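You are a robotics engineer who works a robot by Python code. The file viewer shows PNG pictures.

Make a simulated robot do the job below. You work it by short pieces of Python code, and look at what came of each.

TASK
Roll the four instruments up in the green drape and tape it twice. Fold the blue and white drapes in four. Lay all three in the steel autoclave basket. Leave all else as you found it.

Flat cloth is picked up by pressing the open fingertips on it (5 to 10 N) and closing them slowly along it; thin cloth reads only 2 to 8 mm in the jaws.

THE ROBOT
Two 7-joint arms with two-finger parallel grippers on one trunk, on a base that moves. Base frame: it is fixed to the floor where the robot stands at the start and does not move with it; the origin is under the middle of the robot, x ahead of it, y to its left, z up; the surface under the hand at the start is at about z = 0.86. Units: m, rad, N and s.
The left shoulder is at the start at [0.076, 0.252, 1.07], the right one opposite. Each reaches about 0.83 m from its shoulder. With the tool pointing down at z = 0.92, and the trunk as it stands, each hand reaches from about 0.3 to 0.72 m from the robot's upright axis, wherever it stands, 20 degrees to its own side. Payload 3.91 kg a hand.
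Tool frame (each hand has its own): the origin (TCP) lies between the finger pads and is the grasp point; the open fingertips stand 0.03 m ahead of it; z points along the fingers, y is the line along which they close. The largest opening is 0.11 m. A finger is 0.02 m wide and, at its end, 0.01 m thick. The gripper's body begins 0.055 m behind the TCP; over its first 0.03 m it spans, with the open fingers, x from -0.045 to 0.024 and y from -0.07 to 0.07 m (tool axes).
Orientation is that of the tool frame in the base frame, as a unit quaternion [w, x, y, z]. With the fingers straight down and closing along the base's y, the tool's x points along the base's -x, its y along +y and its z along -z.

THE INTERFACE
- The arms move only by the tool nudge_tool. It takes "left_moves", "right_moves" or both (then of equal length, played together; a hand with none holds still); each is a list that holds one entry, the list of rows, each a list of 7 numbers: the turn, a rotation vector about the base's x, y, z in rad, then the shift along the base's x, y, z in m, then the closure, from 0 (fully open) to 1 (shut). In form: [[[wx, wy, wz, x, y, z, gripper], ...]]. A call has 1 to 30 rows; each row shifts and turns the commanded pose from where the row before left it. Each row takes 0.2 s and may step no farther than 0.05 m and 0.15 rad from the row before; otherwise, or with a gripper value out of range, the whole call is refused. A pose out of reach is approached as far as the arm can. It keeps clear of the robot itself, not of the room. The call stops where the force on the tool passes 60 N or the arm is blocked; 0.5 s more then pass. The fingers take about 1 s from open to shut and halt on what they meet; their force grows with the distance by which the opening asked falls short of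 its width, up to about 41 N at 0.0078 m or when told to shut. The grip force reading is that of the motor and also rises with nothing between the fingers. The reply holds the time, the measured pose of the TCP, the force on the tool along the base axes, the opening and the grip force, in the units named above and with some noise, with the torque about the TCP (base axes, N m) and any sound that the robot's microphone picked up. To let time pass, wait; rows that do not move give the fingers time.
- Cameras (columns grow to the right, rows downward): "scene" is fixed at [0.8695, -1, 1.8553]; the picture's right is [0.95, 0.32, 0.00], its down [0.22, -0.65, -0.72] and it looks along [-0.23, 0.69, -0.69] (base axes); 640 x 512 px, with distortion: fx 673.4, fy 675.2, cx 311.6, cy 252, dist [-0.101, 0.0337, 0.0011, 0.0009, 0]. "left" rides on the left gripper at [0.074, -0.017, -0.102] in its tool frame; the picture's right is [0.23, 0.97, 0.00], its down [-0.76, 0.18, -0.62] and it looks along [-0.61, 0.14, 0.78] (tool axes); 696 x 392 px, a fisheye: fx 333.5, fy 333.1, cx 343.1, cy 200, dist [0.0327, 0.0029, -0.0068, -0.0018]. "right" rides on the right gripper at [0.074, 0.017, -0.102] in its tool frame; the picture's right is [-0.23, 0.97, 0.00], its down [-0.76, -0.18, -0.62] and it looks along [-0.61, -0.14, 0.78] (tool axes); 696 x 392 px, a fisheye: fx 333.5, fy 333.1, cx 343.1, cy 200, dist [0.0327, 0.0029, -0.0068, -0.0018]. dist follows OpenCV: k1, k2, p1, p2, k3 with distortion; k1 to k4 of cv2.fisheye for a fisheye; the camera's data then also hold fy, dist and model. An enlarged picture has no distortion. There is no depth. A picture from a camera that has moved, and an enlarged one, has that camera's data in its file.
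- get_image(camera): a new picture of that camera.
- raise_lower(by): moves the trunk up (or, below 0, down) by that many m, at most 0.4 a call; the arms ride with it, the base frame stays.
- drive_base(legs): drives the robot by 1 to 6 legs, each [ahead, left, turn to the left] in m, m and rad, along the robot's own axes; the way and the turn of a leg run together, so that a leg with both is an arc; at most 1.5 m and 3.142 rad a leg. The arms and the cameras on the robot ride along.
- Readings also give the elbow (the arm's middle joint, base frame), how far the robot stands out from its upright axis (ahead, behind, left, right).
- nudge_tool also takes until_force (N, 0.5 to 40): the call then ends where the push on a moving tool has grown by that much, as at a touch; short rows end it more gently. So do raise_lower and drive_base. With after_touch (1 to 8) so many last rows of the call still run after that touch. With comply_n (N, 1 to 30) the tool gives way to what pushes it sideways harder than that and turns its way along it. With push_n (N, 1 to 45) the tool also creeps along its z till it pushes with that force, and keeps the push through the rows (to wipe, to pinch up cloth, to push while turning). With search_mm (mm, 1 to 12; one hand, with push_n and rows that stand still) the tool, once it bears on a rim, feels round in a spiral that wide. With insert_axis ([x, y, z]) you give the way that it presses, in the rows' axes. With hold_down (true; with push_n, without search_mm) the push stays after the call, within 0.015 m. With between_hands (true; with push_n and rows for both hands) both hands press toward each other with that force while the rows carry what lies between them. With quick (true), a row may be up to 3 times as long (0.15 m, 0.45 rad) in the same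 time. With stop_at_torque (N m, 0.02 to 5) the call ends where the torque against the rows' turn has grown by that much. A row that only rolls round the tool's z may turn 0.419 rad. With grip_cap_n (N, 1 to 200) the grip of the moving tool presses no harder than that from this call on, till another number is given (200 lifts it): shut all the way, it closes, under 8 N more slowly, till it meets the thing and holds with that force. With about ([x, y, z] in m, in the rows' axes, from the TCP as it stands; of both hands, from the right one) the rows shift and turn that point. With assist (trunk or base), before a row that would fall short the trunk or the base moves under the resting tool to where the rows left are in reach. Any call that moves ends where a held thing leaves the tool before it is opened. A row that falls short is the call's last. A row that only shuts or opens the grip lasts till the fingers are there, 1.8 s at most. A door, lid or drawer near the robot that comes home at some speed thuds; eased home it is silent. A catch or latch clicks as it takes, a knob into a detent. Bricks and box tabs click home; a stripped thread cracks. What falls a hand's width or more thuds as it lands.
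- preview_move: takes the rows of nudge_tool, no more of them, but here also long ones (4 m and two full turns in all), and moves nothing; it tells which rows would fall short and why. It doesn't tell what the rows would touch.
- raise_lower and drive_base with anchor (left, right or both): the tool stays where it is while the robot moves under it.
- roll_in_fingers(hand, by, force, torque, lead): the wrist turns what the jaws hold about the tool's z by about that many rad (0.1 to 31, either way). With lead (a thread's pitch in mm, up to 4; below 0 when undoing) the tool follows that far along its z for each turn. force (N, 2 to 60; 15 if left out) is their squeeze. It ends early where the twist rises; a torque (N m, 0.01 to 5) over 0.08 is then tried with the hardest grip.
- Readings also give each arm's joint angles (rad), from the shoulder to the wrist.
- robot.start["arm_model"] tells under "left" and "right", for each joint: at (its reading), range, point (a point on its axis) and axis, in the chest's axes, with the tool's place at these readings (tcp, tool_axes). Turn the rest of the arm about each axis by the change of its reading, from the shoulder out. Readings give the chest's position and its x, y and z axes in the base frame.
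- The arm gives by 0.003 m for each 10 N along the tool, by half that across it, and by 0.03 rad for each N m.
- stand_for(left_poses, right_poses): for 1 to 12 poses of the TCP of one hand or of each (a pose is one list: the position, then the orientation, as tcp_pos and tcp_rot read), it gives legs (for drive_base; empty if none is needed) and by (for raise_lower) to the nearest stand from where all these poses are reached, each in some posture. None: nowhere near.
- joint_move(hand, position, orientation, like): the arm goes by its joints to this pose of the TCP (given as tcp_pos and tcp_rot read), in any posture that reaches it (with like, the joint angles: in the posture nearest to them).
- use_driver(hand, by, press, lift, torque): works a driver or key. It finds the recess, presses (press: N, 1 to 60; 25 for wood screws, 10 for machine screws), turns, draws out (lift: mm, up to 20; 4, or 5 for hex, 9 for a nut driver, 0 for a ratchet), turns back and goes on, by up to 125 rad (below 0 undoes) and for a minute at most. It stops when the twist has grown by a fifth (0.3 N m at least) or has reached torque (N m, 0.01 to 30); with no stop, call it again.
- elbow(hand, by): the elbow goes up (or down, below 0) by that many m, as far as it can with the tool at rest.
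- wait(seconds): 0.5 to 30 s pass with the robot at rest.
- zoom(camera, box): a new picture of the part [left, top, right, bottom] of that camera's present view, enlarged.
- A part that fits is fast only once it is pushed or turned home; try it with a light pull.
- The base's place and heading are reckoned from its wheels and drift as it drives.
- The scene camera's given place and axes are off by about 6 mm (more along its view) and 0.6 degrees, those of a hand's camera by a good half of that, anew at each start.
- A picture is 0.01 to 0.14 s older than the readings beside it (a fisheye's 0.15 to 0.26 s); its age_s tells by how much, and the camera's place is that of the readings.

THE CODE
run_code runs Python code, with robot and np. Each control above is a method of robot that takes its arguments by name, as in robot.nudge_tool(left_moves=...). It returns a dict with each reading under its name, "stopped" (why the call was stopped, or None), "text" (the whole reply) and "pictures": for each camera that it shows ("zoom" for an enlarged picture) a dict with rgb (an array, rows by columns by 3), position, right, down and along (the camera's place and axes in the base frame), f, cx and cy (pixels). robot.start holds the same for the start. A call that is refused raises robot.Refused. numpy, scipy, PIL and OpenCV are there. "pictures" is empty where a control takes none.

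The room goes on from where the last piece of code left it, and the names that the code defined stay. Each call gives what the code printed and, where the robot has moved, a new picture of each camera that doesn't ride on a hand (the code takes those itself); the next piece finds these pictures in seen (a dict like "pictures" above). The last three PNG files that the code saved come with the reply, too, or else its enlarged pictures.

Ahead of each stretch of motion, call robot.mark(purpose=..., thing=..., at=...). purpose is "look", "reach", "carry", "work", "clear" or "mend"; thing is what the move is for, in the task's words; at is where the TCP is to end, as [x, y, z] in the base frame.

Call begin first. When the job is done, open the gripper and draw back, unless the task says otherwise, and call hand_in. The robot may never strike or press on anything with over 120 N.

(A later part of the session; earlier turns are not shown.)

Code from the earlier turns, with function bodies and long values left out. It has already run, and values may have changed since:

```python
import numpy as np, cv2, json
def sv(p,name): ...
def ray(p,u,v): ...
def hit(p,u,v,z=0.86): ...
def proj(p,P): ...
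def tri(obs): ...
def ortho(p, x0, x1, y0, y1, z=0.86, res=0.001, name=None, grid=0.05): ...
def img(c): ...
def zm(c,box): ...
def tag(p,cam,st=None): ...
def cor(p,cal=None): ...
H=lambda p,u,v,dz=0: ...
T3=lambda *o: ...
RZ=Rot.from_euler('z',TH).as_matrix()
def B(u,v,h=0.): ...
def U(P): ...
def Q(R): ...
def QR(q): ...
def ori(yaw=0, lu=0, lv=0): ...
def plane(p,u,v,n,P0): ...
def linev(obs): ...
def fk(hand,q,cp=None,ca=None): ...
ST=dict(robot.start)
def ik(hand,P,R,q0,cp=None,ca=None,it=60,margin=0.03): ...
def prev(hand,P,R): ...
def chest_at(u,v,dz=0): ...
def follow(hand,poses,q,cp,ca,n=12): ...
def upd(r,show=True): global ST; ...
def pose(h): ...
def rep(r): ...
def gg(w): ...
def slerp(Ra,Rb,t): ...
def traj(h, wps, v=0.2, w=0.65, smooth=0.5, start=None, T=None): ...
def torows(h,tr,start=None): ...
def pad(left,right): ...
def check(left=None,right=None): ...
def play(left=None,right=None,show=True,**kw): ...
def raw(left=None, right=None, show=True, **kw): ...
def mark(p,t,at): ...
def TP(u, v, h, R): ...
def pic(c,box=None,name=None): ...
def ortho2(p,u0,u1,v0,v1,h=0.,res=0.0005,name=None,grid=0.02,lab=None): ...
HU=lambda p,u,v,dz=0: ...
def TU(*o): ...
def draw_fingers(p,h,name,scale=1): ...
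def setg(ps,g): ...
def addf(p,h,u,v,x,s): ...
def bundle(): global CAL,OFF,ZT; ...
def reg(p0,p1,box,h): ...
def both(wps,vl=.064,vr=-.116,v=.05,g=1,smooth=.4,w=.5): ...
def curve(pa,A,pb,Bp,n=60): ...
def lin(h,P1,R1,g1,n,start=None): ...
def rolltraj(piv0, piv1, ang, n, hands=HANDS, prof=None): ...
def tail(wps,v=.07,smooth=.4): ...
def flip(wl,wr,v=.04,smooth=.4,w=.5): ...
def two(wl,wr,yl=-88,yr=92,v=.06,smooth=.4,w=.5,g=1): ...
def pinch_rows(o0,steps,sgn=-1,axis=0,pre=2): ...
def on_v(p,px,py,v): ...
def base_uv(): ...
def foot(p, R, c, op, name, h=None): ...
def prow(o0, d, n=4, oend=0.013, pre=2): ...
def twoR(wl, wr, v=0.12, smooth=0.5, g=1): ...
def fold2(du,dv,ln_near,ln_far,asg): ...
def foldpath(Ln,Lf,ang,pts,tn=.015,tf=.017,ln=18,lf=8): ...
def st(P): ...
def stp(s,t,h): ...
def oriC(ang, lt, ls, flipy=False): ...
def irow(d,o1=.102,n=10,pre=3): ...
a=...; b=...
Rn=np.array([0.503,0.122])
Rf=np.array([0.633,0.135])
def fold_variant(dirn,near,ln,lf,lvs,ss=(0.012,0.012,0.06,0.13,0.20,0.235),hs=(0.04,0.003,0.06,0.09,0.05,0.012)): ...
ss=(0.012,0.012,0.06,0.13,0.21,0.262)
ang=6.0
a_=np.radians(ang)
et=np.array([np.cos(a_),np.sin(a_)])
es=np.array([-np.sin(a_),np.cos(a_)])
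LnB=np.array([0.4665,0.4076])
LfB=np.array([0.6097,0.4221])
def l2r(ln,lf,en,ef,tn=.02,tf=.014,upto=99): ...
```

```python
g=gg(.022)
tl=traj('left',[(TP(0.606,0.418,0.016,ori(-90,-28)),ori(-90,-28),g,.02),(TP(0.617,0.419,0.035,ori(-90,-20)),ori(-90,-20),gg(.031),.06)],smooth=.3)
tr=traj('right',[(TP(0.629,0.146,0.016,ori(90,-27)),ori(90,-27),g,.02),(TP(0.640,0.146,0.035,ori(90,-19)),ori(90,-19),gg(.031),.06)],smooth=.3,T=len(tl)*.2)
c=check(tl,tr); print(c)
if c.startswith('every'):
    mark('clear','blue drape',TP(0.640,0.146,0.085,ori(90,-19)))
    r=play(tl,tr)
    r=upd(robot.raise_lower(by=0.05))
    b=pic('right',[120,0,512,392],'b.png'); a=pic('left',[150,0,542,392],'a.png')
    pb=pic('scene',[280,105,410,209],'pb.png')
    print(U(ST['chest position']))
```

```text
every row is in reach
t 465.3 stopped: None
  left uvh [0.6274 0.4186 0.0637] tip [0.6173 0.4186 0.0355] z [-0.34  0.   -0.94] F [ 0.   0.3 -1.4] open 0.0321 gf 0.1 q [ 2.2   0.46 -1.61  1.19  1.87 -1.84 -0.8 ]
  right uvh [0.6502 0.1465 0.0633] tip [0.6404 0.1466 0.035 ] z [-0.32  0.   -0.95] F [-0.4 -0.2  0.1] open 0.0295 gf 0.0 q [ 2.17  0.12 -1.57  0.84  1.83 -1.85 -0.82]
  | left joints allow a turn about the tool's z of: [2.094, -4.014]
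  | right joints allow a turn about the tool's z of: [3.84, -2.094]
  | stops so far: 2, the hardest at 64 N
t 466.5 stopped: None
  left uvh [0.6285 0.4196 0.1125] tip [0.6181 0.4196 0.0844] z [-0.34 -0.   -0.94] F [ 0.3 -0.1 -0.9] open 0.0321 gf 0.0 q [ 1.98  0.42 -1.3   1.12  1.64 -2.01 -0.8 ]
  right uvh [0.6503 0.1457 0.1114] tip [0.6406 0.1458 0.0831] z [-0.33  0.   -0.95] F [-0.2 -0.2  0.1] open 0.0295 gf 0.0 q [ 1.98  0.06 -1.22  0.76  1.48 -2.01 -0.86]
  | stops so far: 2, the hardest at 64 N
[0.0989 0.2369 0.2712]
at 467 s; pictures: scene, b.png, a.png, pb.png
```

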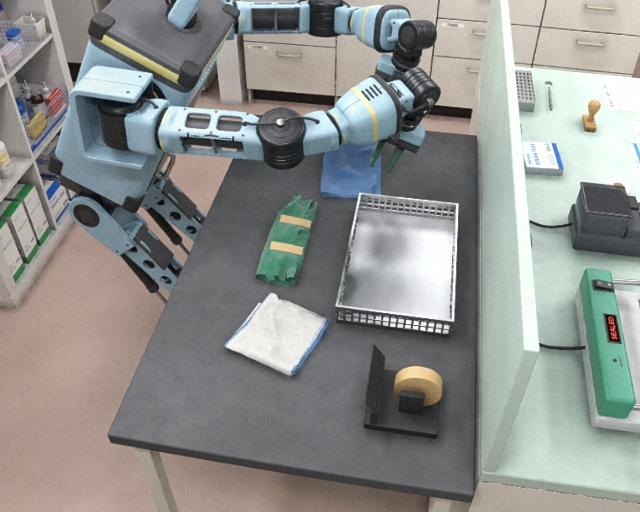

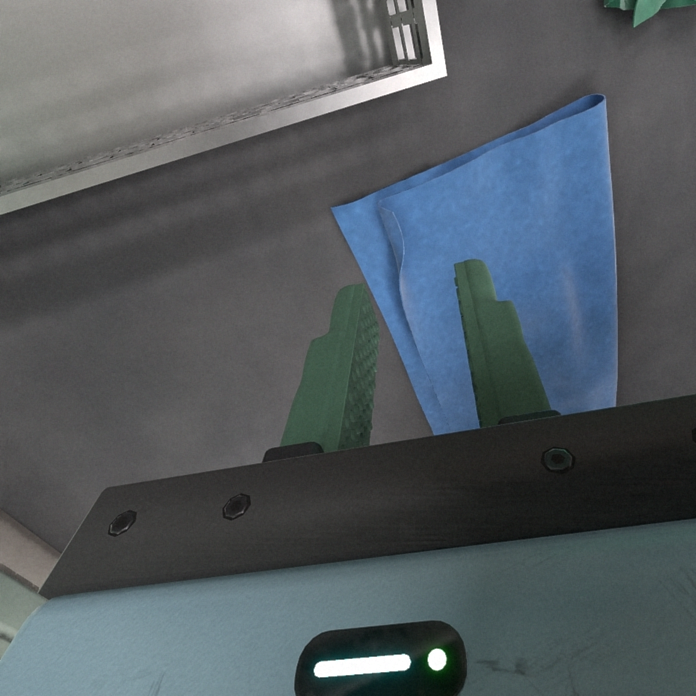

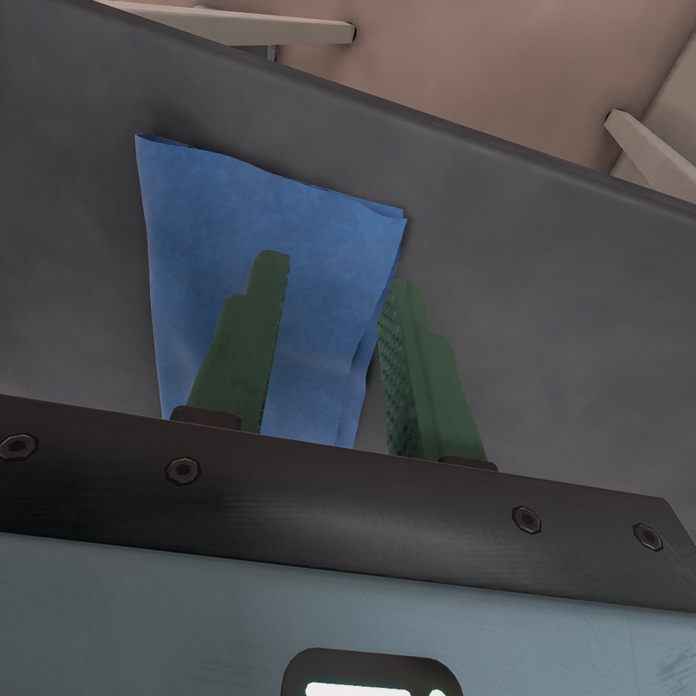

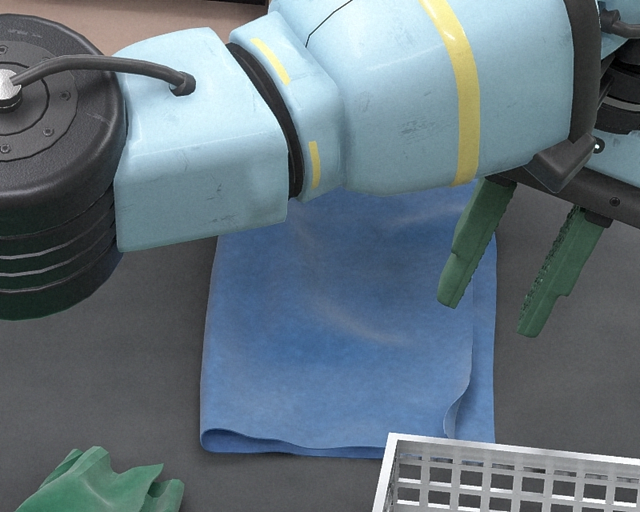

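```python
print('Ln',HU(a,135,134,.004),'Lf low',HU(a,403,209,.001),'Lf top',HU(a,407,219,.003),'mid',HU(a,280,177,.002),HU(a,190,147,.002))
print('Rf low',HU(b,331,208,.001),'Rf top',HU(b,379,200,.003),'Rn',HU(b,604,96,.005),'rim',HU(b,447,77,.05))
print(ST['trunk travel left (down, up)'])
for ln,lf in((6,3),(10,4),(14,4)):
    wl,wr=l2r(ln,lf,22,6,upto=4); wl[0]=(0.612,0.42,0.075,ori(-130,-8)); print(ln,lf,'pick',check(*twoR(wl,wr,v=.15))[:200])
    wl,wr=l2r(ln,lf,22,6); wl[0]=(0.612,0.42,0.075,ori(-130,-8)); print(ln,lf,'all',check(*twoR(wl,wr,v=.15))[:200])
```

```text
Ln [0.4763 0.4142 0.004 ] Lf low [0.6187 0.4241 0.001 ] Lf top [0.6221 0.4211 0.003 ] mid [0.5571 0.4186 0.002 ] [0.5071 0.4171 0.002 ]
Rf low [0.6512 0.1331 0.001 ] Rf top [0.6285 0.1365 0.003 ] Rn [0.5071 0.1254 0.005 ] rim [0.6039 0.0905 0.05  ]
[-0.384, 0.131]
6 3 pick right hand would fall short: row 16 (row 16: the arm would meet the robot's body; short by 0.007 m and 0.0 rad; no clear posture reaches the last pose from here; it does with the base 0.071 m ahead an
6 3 all every row is in reach
10 4 pick every row is in reach
10 4 all every row is in reach
14 4 pick every row is in reach
14 4 all every row is in reach
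at 467 s; pictures: scene
```

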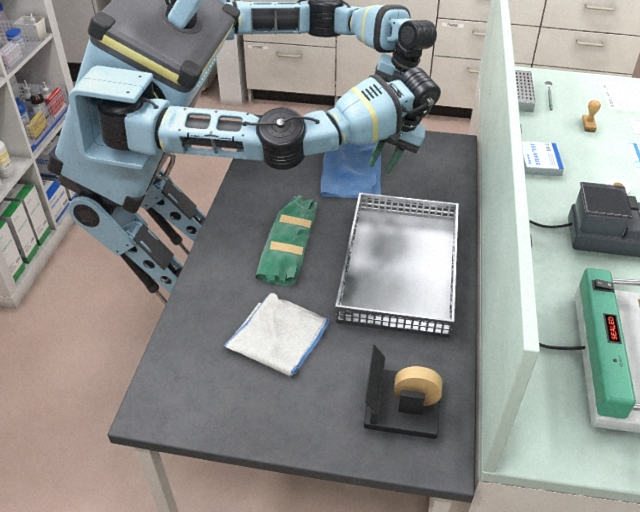

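```python
ang=4.0; a_=np.radians(ang); et=np.array([np.cos(a_),np.sin(a_)]); es=np.array([-np.sin(a_),np.cos(a_)])
LnB=np.array([0.476,0.414]); LfB=np.array([0.620,0.4235])
Rr=oriC(ang,11,-2.0); Rl=oriC(ang,2,-2.0,True); g=gg(.033)
cR=LnB+0.021*et-0.013*es; cL=LfB-0.012*et-0.013*es
tl=traj('left',[(TP(0.615,0.42,0.075,ori(-140,-6)),ori(-140,-6),g),(TP(*cL,0.055,Rl),Rl,g),(TP(*cL,0.028,Rl),Rl,g,.08)],v=.18)
tr=traj('right',[(TP(0.56,0.25,0.085,ori(40,2)),ori(40,2),g),(TP(*cR,0.055,Rr),Rr,g),(TP(*cR,0.028,Rr),Rr,g,.08)],v=.18,T=len(tl)*.2)
if len(tr)>len(tl): tl=traj('left',[(TP(0.615,0.42,0.075,ori(-140,-6)),ori(-140,-6),g),(TP(*cL,0.055,Rl),Rl,g),(TP(*cL,0.028,Rl),Rl,g,.08)],v=.18,T=len(tr)*.2)
c=check(tl,tr); print(len(tl),c)
if c.startswith('every'):
    mark('reach','blue drape',TP(*cR,0.003,Rr))
    r=play(tl,tr)
    b=pic('right',[200,30,490,320],'b.png'); foot(b,Rr,(*cR,0.003),0.033,'b.png')
    a=pic('left',[200,30,490,320],'a.png'); foot(a,Rl,(*cL,0.002),0.033,'a.png')
```

```text
17 every row is in reach
t 470.9 stopped: None
  left uvh [0.6067 0.4099 0.0592] tip [0.6079 0.4089 0.0293] z [ 0.04 -0.03 -1.  ] F [-0.3 -0.2 -1.3] open 0.0321 gf 0.1 q [ 1.99  0.64 -1.5   1.64  1.5  -1.55 -2.07]
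  right uvh [0.491  0.4036 0.0589] tip [0.4967 0.4028 0.0295] z [ 0.19 -0.03 -0.98] F [-0.4 -0.4  0.2] open 0.0323 gf 0.1 q [ 1.89 -0.29 -1.44  1.32  1.17 -1.72  1.48]
  | left joints allow a turn about the tool's z of: [0.873, -5.061]
  | right joints allow a turn about the tool's z of: [0.698, -0.524]
  | stops so far: 2, the hardest at 64 N
at 471 s; pictures: scene, b.png, a.png
```

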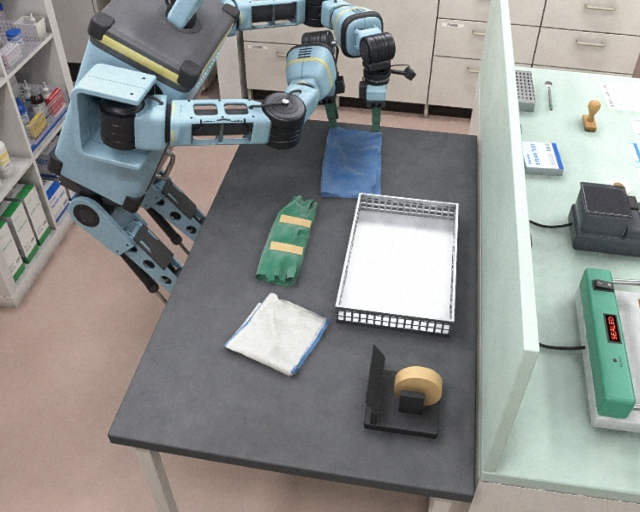

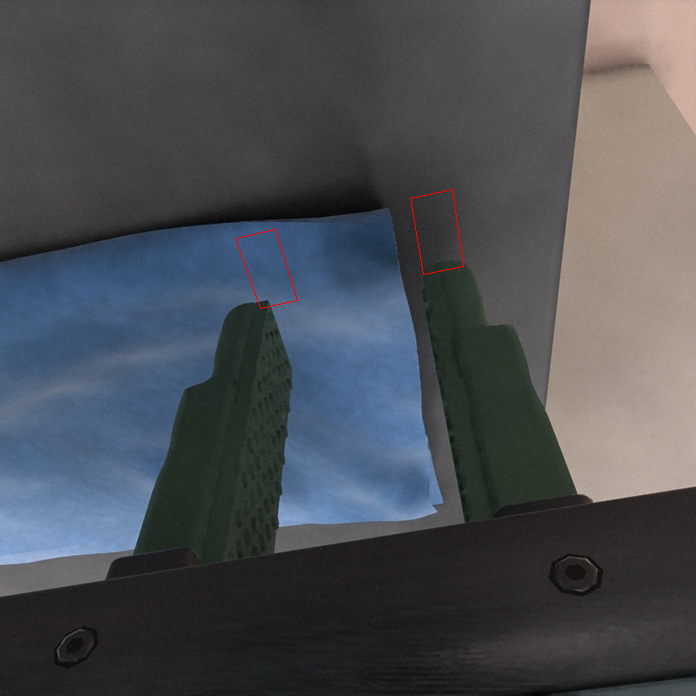

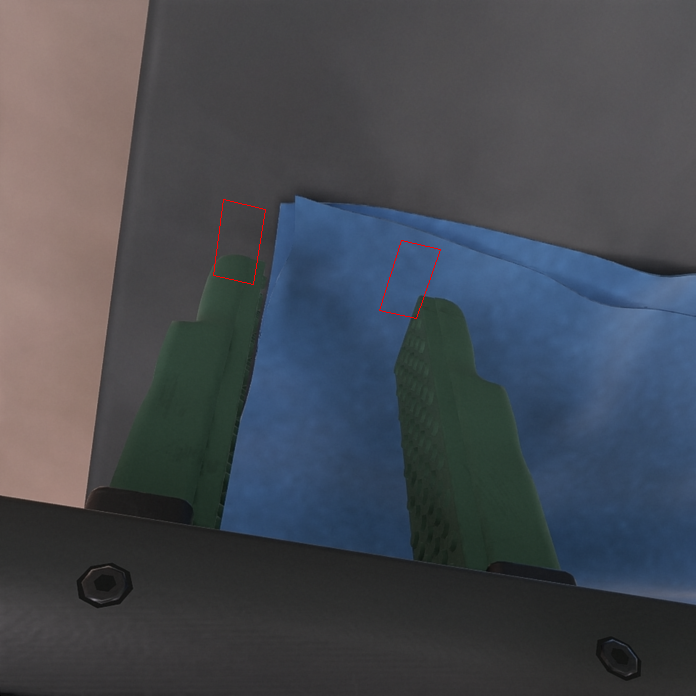

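```python
print(HU(b,388,209,.006),HU(b,270,220,.006),HU(b,403,290,.003),HU(b,443,504,.001))
cR2=cR+0.004*et; cL2=cL+0.0015*et
tl=traj('left',[(TP(*cL2,0.004,Rl),Rl,g)],v=.04,smooth=.3)
tr=traj('right',[(TP(*cR2,0.005,Rr),Rr,g)],v=.04,smooth=.3,T=len(tl)*.2)
c=check(tl,tr); print(len(tl),c)
if c.startswith('every'):
    r=play(tl,tr)
    b=pic('right',[200,30,490,320],'b.png'); a=pic('left',[200,30,490,320],'a.png')
```

```text
[0.4855 0.4131 0.006 ] [0.4838 0.3858 0.006 ] [0.512  0.4141 0.003 ] [0.6189 0.4191 0.001 ]
5 every row is in reach
t 472.2 stopped: None
  left uvh [0.61   0.4108 0.0336] tip [0.6111 0.4099 0.0037] z [ 0.04 -0.03 -1.  ] F [-0.3 -0.2 -1. ] open 0.0321 gf 0.0 q [ 1.95  0.64 -1.52  1.62  1.46 -1.51 -2.08]
  right uvh [0.4966 0.4036 0.0343] tip [0.5022 0.4031 0.0049] z [ 0.19 -0.02 -0.98] F [-0.2 -0.4  0.1] open 0.0323 gf 0.1 q [ 1.85 -0.29 -1.47  1.29  1.14 -1.68  1.46]
  | left joints allow a turn about the tool's z of: [0.873, -5.061]
  | right joints allow a turn about the tool's z of: [1.396, -1.396]
  | stops so far: 2, the hardest at 64 N
at 472 s; pictures: scene, b.png, a.png
```

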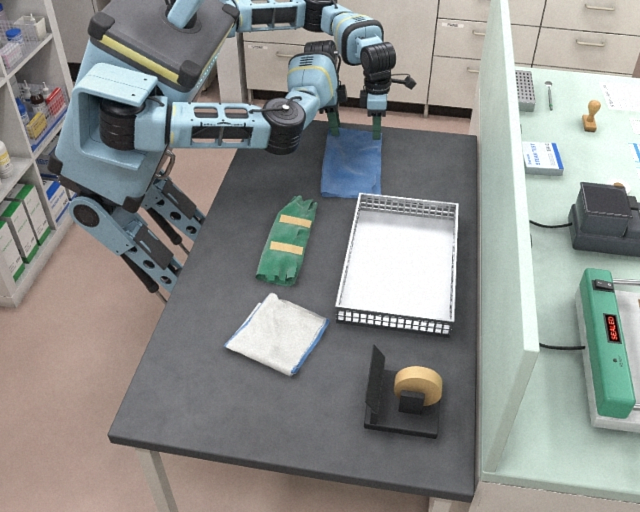

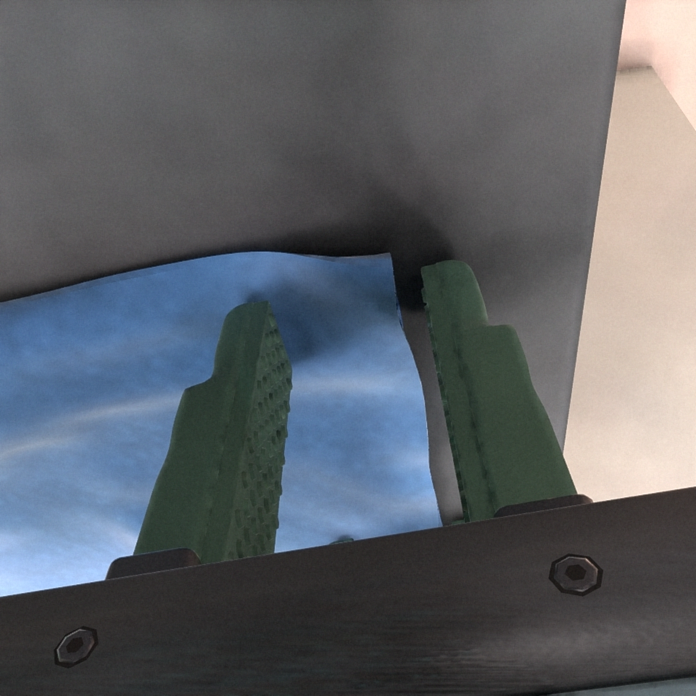

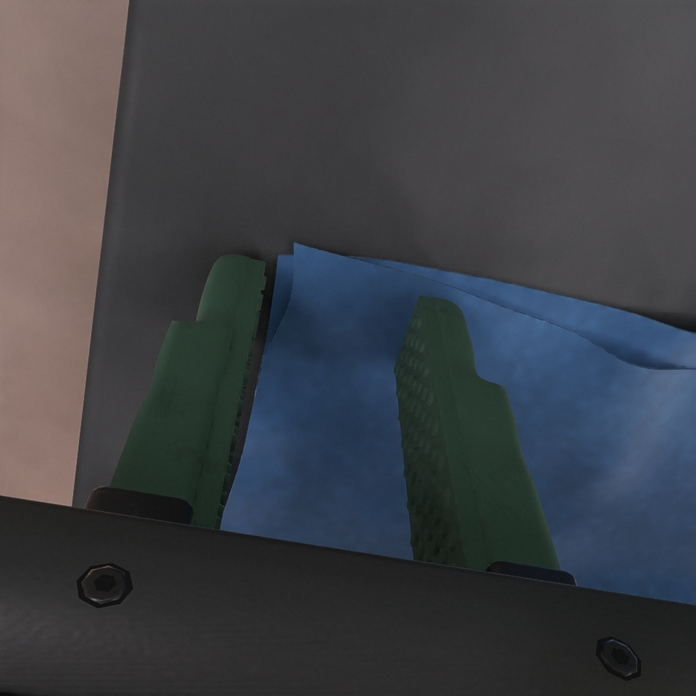

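```python
P,R=pose('right'); 
for sh in(.015,.011,.008):
    c=check(None,traj('right',[(P+RZ@np.r_[es*sh,-0.002],R,g)],v=.03)); print(sh,c[:150])
    if c.startswith('every'): break
d=[es[0],es[1],0]
rl=prow(.033,d,n=4,pre=3); rr=prow(.033,d,n=4,pre=3)
k=min(sh/.015,0.85)
rr=[[q[0],q[1],q[2],q[3]*k,q[4]*k,q[5],q[6]] for q in rr]
mark('reach','blue drape',P+RZ@np.r_[es*sh,-0.002])
r=raw(rl,rr,push_n=7,grip_cap_n=30)
b=pic('right',[200,30,490,320],'b.png'); a=pic('left',[200,30,490,320],'a.png')
pb=pic('scene',[305,100,405,180],'pb.png')
```

```text
0.015 right hand would fall short: row 3, 4 (row 3: the arm would meet the robot's body; short by 0.004 m and 0.0 rad; no clear posture reaches the last pos
0.011 right hand would fall short: row 3 (row 3: the arm would meet the robot's body; short by 0.004 m and 0.0 rad; no clear posture reaches the last pose f
0.008 every row is in reach
t 474.6 stopped: None
  left uvh [0.6086 0.424  0.0332] tip [0.6097 0.4228 0.0033] z [ 0.04 -0.04 -1.  ] F [ 0.4 -0.3  7.8] open 0.0033 gf 40.7 q [ 1.94  0.67 -1.51  1.63  1.46 -1.5  -2.11]
  right uvh [0.4962 0.4108 0.0325] tip [0.502  0.4103 0.0031] z [ 0.19 -0.02 -0.98] F [ 0.8 -1.5  8.1] open 0.0022 gf 40.9 q [ 1.85 -0.31 -1.47  1.25  1.13 -1.67  1.46]
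  | left joints allow a turn about the tool's z of: [0.873, -5.061]
  | right joints allow a turn about the tool's z of: [1.047, -0.698]
  | stops so far: 2, the hardest at 64 N
at 475 s; pictures: scene, b.png, a.png, pb.png
```

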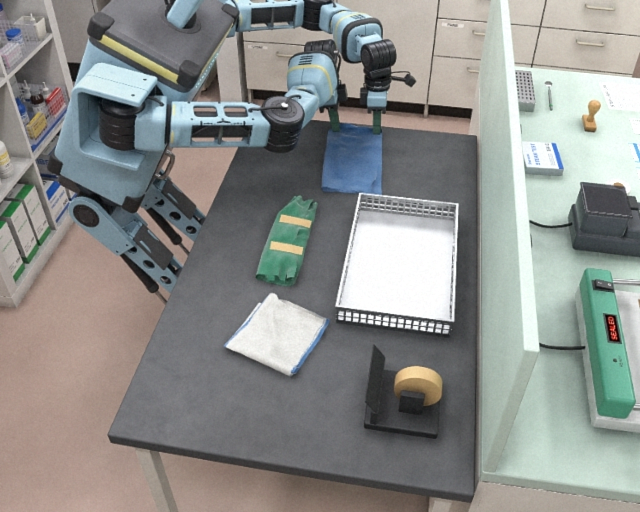

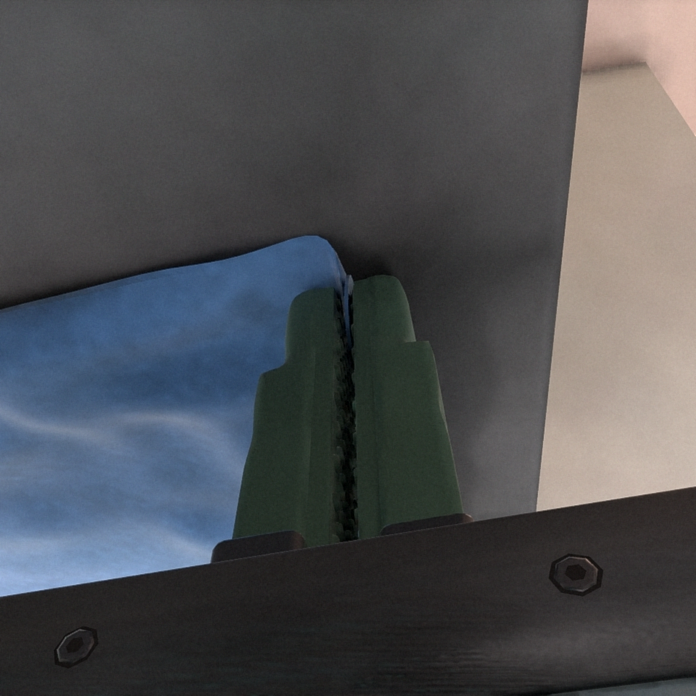

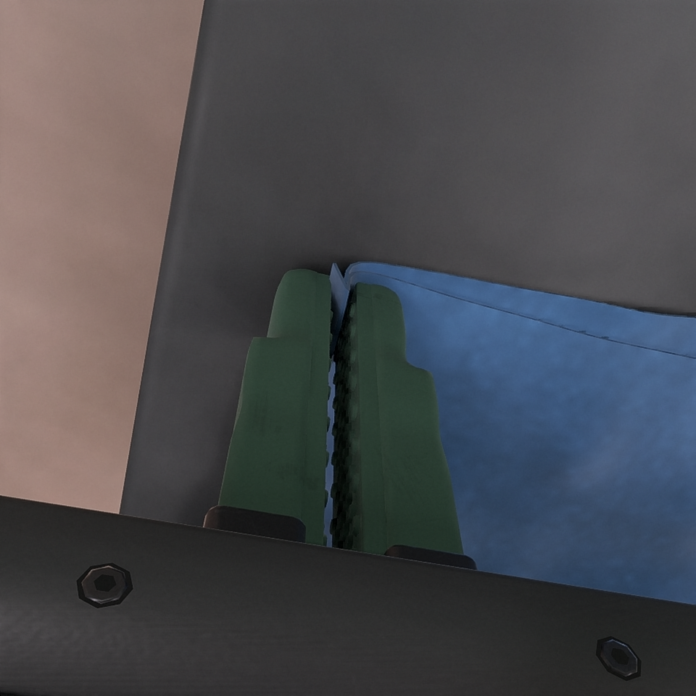

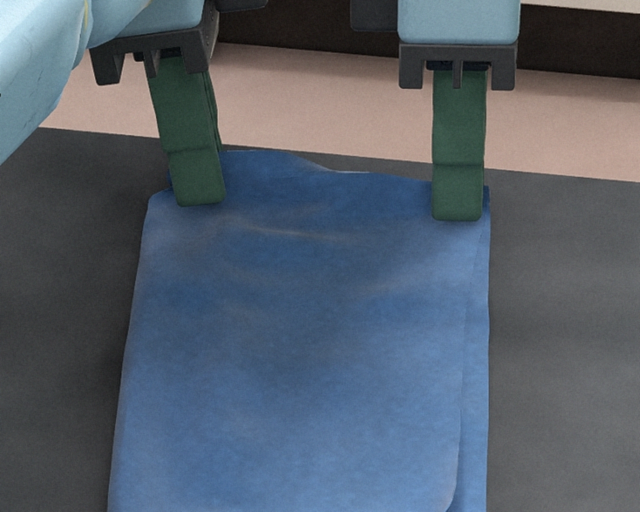

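```python
pb=pic('scene',[305,120,405,200],'pb.png')
```

```text
at 475 s; pictures: pb.png
```

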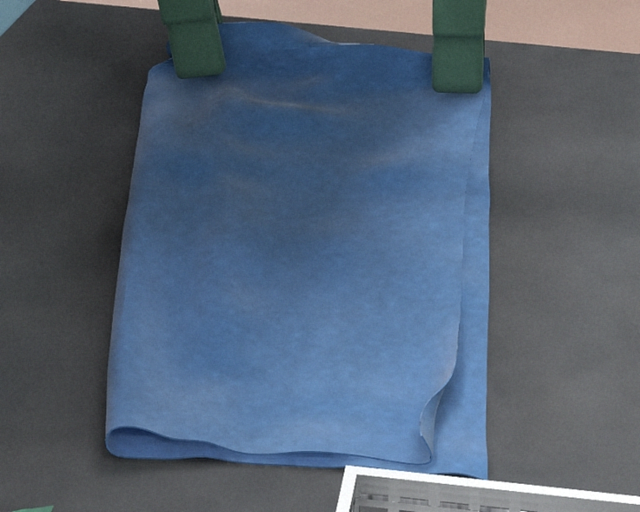

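```python
RnB=HU(pb,106,445,.004)[:2]; RfB=HU(pb,487,479,.001)[:2]; print(RnB,RfB,HU(pb,300,466,.001))
tipR=np.array([0.502,0.4103]); tipL=np.array([0.6097,0.4228])
endR=RnB+0.018*et+0.019*es; endL=endR+0.108*et+0.005*es; print(endR,endL)
fr=(0.02,0.2,0.53,0.82,0.955,1.0); hs=(0.02,0.075,0.103,0.078,0.04,0.02); k=(0,0,0.25,0.7,0.95,1)
wr=[(*(tipR+(endR-tipR)*f),h,oriC(ang,11,-2*(1-q)+22*q)) for f,h,q in zip(fr,hs,k)]
wl=[(*(tipL+(endL-tipL)*f),h,oriC(ang,2+2*q,-2*(1-q)+8*q,True)) for f,h,q in zip(fr,hs,k)]
tl,tr=twoR(wl,wr,v=.09)
c=check(tl,tr); print(len(tl),c)
```

```text
[0.5042 0.1471] [0.6477 0.1533] [0.5777 0.1499 0.001 ]
[0.5209 0.1673] [0.6283 0.1798]
21 every row is in reach
at 475 s; pictures: scene
```

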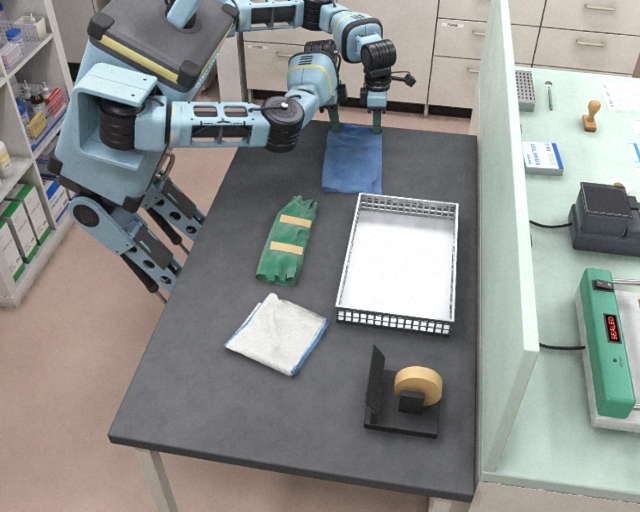

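```python
mark('work','blue drape',TP(*wr[-1]))
r=play(tl,tr)
b=pic('right',[150,0,542,392],'b.png'); a=pic('left',[150,0,542,392],'a.png')
pb=pic('scene',[305,125,405,205],'pb.png')
```

```text
t 479.2 stopped: None
  left uvh [0.6269 0.177  0.0451] tip [0.6286 0.1814 0.0155] z [ 0.06  0.15 -0.99] F [-0.2 -0.3 -0.7] open 0.0035 gf 26.0 q [ 2.02 -0.14 -1.6   0.94  1.44 -1.63 -1.98]
  right uvh [0.5173 0.1561 0.0438] tip [0.5219 0.1677 0.0165] z [ 0.15  0.39 -0.91] F [-0.4 -0.4  0.2] open 0.0024 gf 25.7 q [ 1.62  0.64 -1.19  2.04  1.26 -1.39  1.18]
  | left joints allow a turn about the tool's z of: [0.873, -5.061]
  | right joints allow a turn about the tool's z of: [2.094, -3.316]
  | stops so far: 2, the hardest at 64 N
at 479 s; pictures: scene, b.png, a.png, pb.png
```

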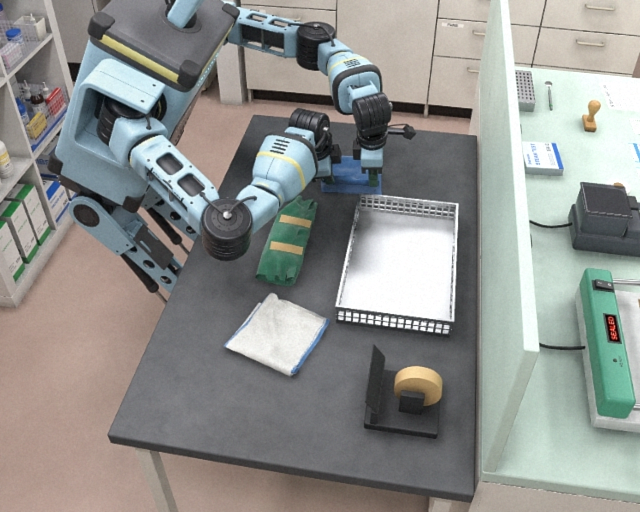

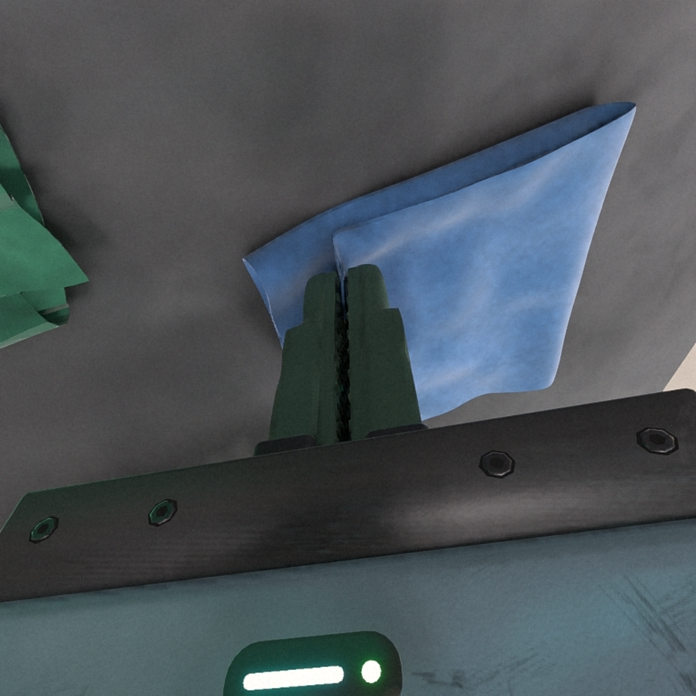

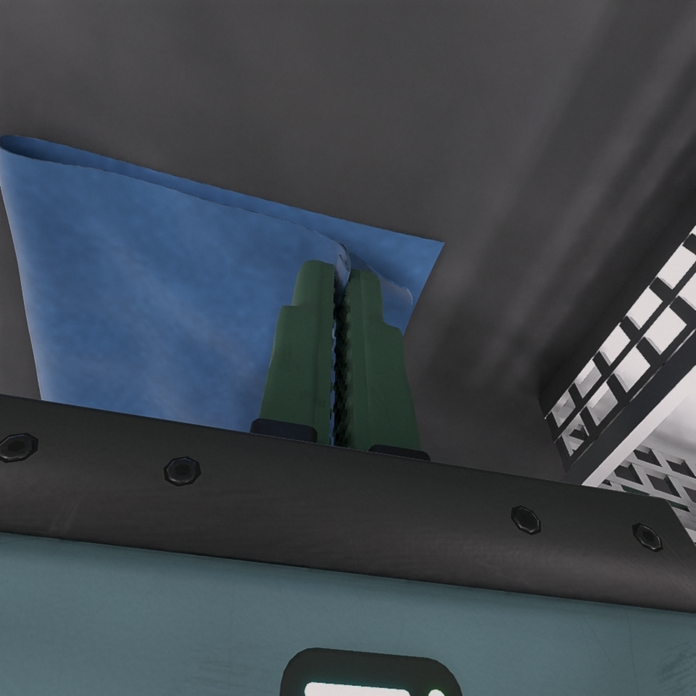

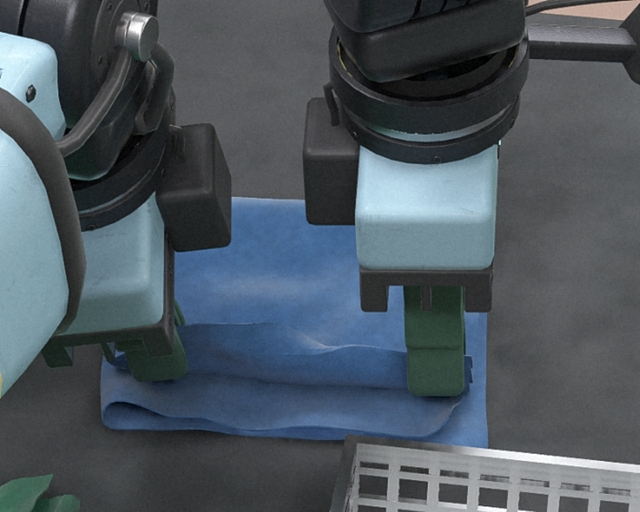

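```python
print('Rn',HU(b,243,259,.004),'crease near',HU(b,636,105,.006),'far',HU(b,553,385,.006))
print('Rf',HU(a,445,242,.001),'crease far',HU(a,0,145,.006),HU(a,41,398,.006))
print('scene',HU(pb,101,418,.004),HU(pb,487,447,.001),HU(pb,232,198,.008))
```

```text
Rn [0.5048 0.1396 0.004 ] crease near [0.4937 0.2874 0.006 ] far [0.6573 0.2991 0.006 ]
Rf [0.6524 0.1516 0.001 ] crease far [0.6344 0.2959 0.006 ] [0.527  0.2888 0.006 ]
scene [0.503  0.1439 0.004 ] [0.6476 0.1534 0.001 ] [0.5317 0.2875 0.008 ]
at 479 s; pictures: none, as the robot has not moved
```

```python
Rr=wr[-1][3]; Rl=wl[-1][3]; g=gg(.022)
pR=np.array([0.5219,0.1677]); pL=np.array([0.6295,0.1814])
def rel(p,R,h,h0,h1):
    return traj(h,[(TP(*(p-0.009*es),h0,R),R,1,.025),(TP(*(p-0.021*es),h1,R),R,g,.025),(TP(*(p-0.032*es),h1+.008,R),R,g,.04),(TP(*(p-0.036*es),.065,R),R,gg(.04),.1)],smooth=.3,T=2.0)
tl=rel(pL,Rl,'left',.016,.018); tr=rel(pR,Rr,'right',.018,.023)
c=check(tl,tr); print(len(tl),len(tr),c)
if c.startswith('every'):
    mark('clear','blue drape',TP(*(pR-0.036*es),.065,Rr))
    r=play(tl,tr)
    b=pic('right',[150,0,542,392],'b.png'); a=pic('left',[150,0,542,392],'a.png')
    pb=pic('scene',[305,125,405,205],'pb.png')
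```

```text
10 10 left hand would fall short: row 9, 10 (row 9: the arm would meet the robot's body; short by 0.017 m and 0.0 rad; no clear posture reaches the last pose from here; it does with the base 0.0 m ahead and -0.1 to the left; it does with the tool turned by [0.052, -0.244, -0.035] rad about the base axes; with assist the robot looks for a place from which the rows are in reach)
at 479 s; pictures: scene
```

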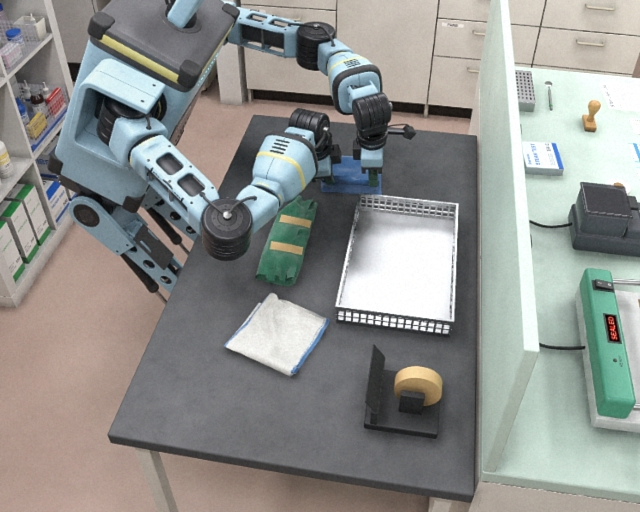

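```python
Rl1=oriC(ang,4,4,True); Rl2=oriC(ang,5,-4,True)
tl=traj('left',[(TP(*(pL-0.009*es),.016,Rl),Rl,1,.025),(TP(*(pL-0.021*es),.018,Rl),Rl,g,.025),(TP(*(pL-0.032*es),.026,Rl1),Rl1,g,.04),(TP(*(pL-0.030*es),.065,Rl2),Rl2,gg(.04),.1)],smooth=.3,T=2.0)
c=check(tl,tr); print(len(tl),len(tr),c)
if c.startswith('every'):
    mark('clear','blue drape',TP(*(pR-0.036*es),.065,Rr))
    r=play(tl,tr)
    b=pic('right',[150,0,542,392],'b.png'); a=pic('left',[150,0,542,392],'a.png')
    pb=pic('scene',[305,125,405,205],'pb.png')
```

```text
10 10 every row is in reach
t 481.6 stopped: None
  left uvh [0.6287 0.1529 0.0955] tip [0.6316 0.151  0.0657] z [ 0.1  -0.06 -0.99] F [-0.5  0.4 -1.2] open 0.04 gf 0.0 q [ 2.05 -0.07 -1.47  1.05  1.45 -1.56 -1.95]
  right uvh [0.5193 0.12   0.0922] tip [0.5238 0.1317 0.065 ] z [ 0.15  0.39 -0.91] F [-0.2 -0.3 -0.1] open 0.04 gf 0.0 q [ 1.68  0.73 -1.1   2.07  1.4  -1.45  1.13]
  | left joints allow a turn about the tool's z of: [1.047, -4.887]
  | right joints allow a turn about the tool's z of: [1.92, -4.014]
  | stops so far: 2, the hardest at 64 N
at 482 s; pictures: scene, b.png, a.png, pb.png
```

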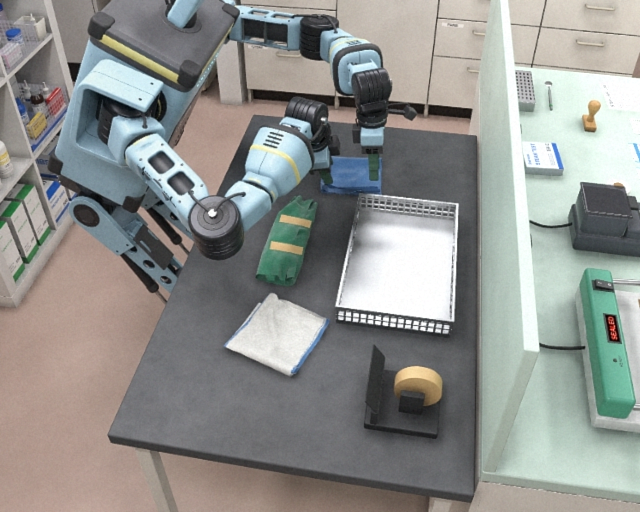

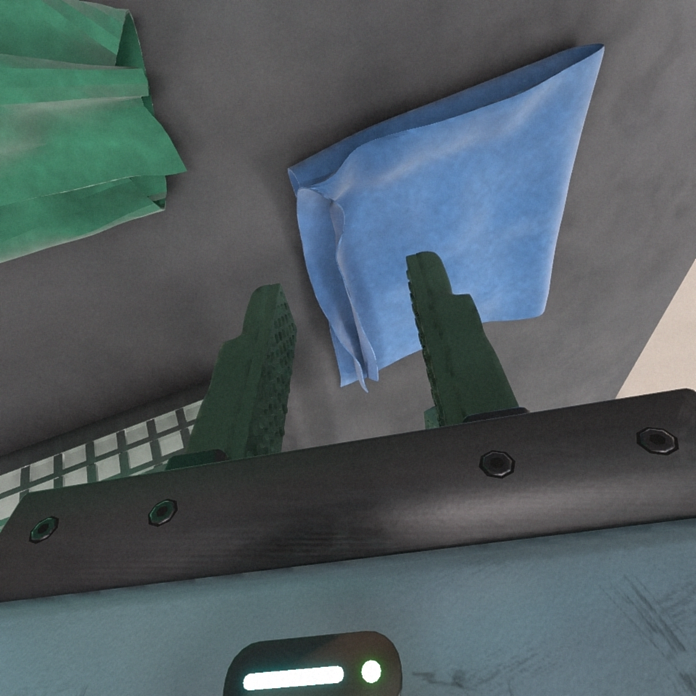

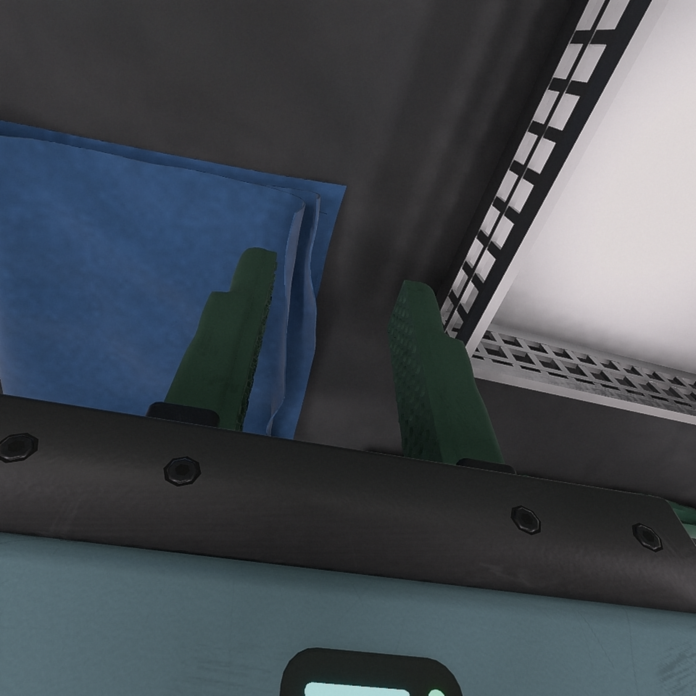

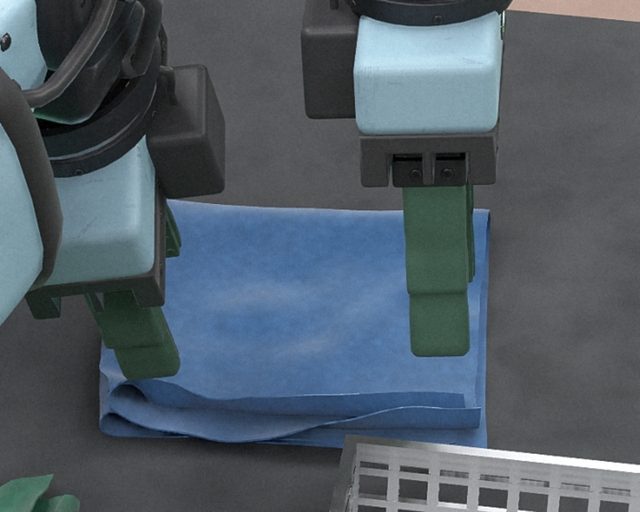

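```python
print('hem far',TU((a,320,196),(pb,480,408)),TU((a,305,205),(pb,464,394)),'low',HU(a,346,185,.001))
print('hem near',HU(b,298,190,.012),HU(b,343,207,.02),'Rn',HU(b,288,170,.004),'crease',HU(b,605,44,.006),HU(b,544,314,.006))
Rr=oriC(ang,7,-2.0); Rl=oriC(ang,2,-2.0,True); g=gg(.014)
iR=np.array([0.523,0.190]); iL=np.array([0.628,0.198])
tl=traj('left',[(TP(*iL,0.045,Rl),Rl,g),(TP(*iL,0.0065,Rl),Rl,g,.06)],v=.1,smooth=.4,T=1.8)
tr=traj('right',[(TP(*iR,0.045,Rr),Rr,g),(TP(*iR,0.0065,Rr),Rr,g,.06)],v=.1,smooth=.4,T=1.8)
print(len(tl),len(tr),check(tl,tr))
foot(b,Rr,(*iR,0.005),0.014,'b.png'); foot(a,Rl,(*iL,0.005),0.014,'a.png')
```

```text
hem far (array([0.6456, 0.1575, 0.0151]), array([0.002, 0.002])) (array([0.64  , 0.1626, 0.0166]), array([0.003, 0.003])) low [0.6514 0.1465 0.001 ]
hem near [0.5117 0.1359 0.012 ] [0.5197 0.1506 0.02  ] Rn [0.5068 0.1355 0.004 ] crease [0.4918 0.2837 0.006 ] [0.6536 0.296  0.006 ]
9 9 every row is in reach
at 482 s; pictures: scene, b.png, a.png
```

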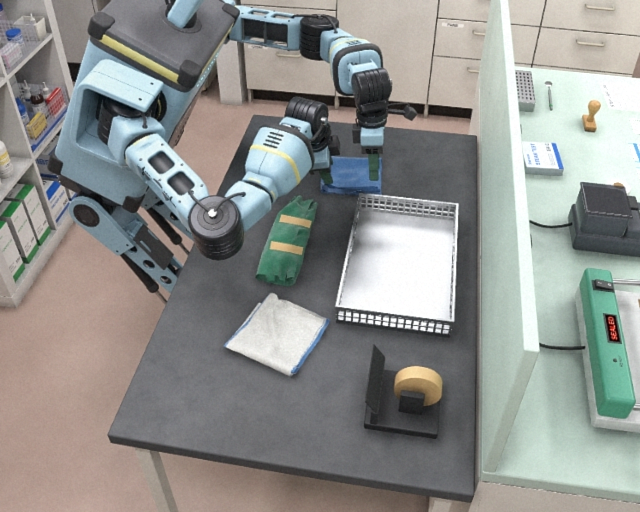

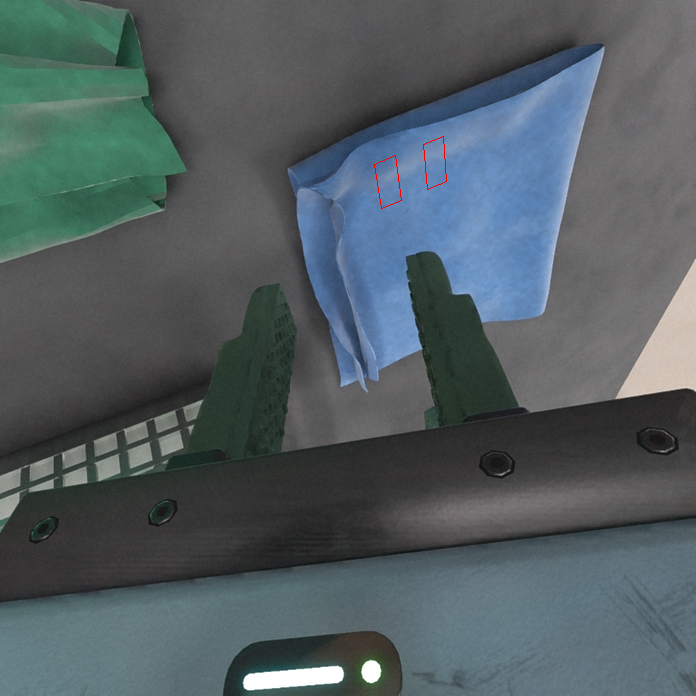

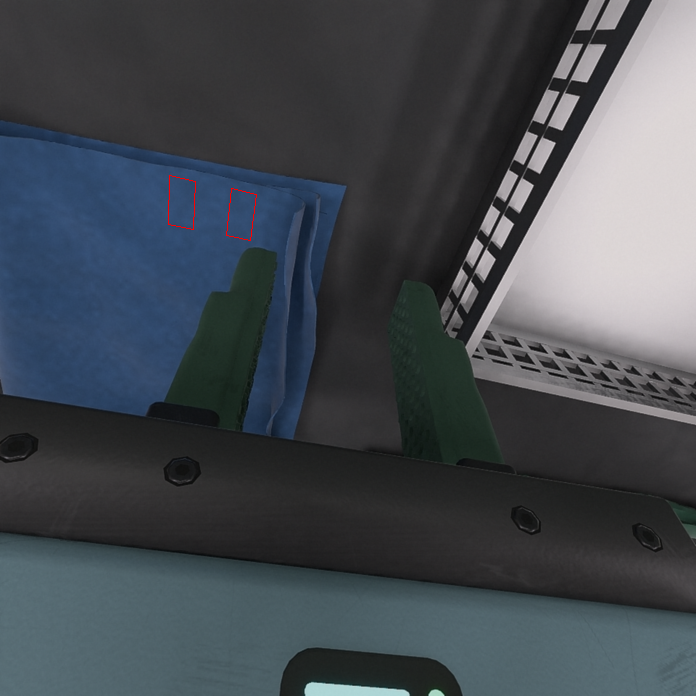

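```python
iR=np.array([0.525,0.185]); iL=np.array([0.629,0.193])
tl=traj('left',[(TP(*iL,0.045,Rl),Rl,g),(TP(*iL,0.007,Rl),Rl,g,.06)],v=.1,smooth=.4,T=1.8)
tr=traj('right',[(TP(*iR,0.045,Rr),Rr,g),(TP(*iR,0.0065,Rr),Rr,g,.06)],v=.1,smooth=.4,T=1.8)
c=check(tl,tr); print(c)
if c.startswith('every'):
    mark('work','blue drape',TP(*(iR-0.022*es),0.005,Rr))
    r=play(tl,tr)
    if not r['stopped']:
        d=np.r_[-es,0]; rows=[[0,0,0,0,0,0,gg(.014)] for _ in range(3)]; o=.014
        for s_ in np.linspace(.014,.058,7)[1:]:
            rows.append([0,0,0,*(d*(s_-o)/2),gg(s_)]); o=s_
        r=raw(rows,rows,push_n=3)
    b=pic('right',[150,0,542,392],'b.png'); a=pic('left',[150,0,542,392],'a.png')
    pb=pic('scene',[305,125,405,205],'pb.png')
```

```text
every row is in reach
t 483.8 stopped: None
  left uvh [0.6273 0.1947 0.0365] tip [0.6285 0.1938 0.0066] z [ 0.04 -0.03 -1.  ] F [ 0.2  0.4 -1.1] open 0.0143 gf 0.1 q [ 1.97  0.03 -1.53  1.13  1.45 -1.52 -1.96]
  right uvh [0.5216 0.186  0.0365] tip [0.5254 0.1851 0.0068] z [ 0.13 -0.03 -0.99] F [-0.4 -0.1  0.2] open 0.0121 gf 0.0 q [ 1.83  0.35 -1.42  1.84  1.24 -1.71  1.36]
  | left joints allow a turn about the tool's z of: [1.047, -5.061]
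  | right joints allow a turn about the tool's z of: [1.745, -2.967]
  | stops so far: 2, the hardest at 64 N
t 486.0 stopped: None
  left uvh [0.6296 0.1729 0.0361] tip [0.6308 0.1722 0.0062] z [ 0.04 -0.02 -1.  ] F [-0.5  1.   2.9] open 0.0579 gf 0.1 q [ 1.97 -0.05 -1.53  1.02  1.44 -1.52 -1.99]
  right uvh [0.5228 0.164  0.0348] tip [0.5265 0.1633 0.0051] z [ 0.12 -0.02 -0.99] F [-0.3  0.6  2.6] open 0.0576 gf 0.1 q [ 1.82  0.42 -1.4   1.88  1.25 -1.7   1.33]
  | left joints allow a turn about the tool's z of: [0.873, -5.061]
  | right joints allow a turn about the tool's z of: [1.745, -2.967]
  | stops so far: 2, the hardest at 64 N
at 486 s; pictures: scene, b.png, a.png, pb.png
```

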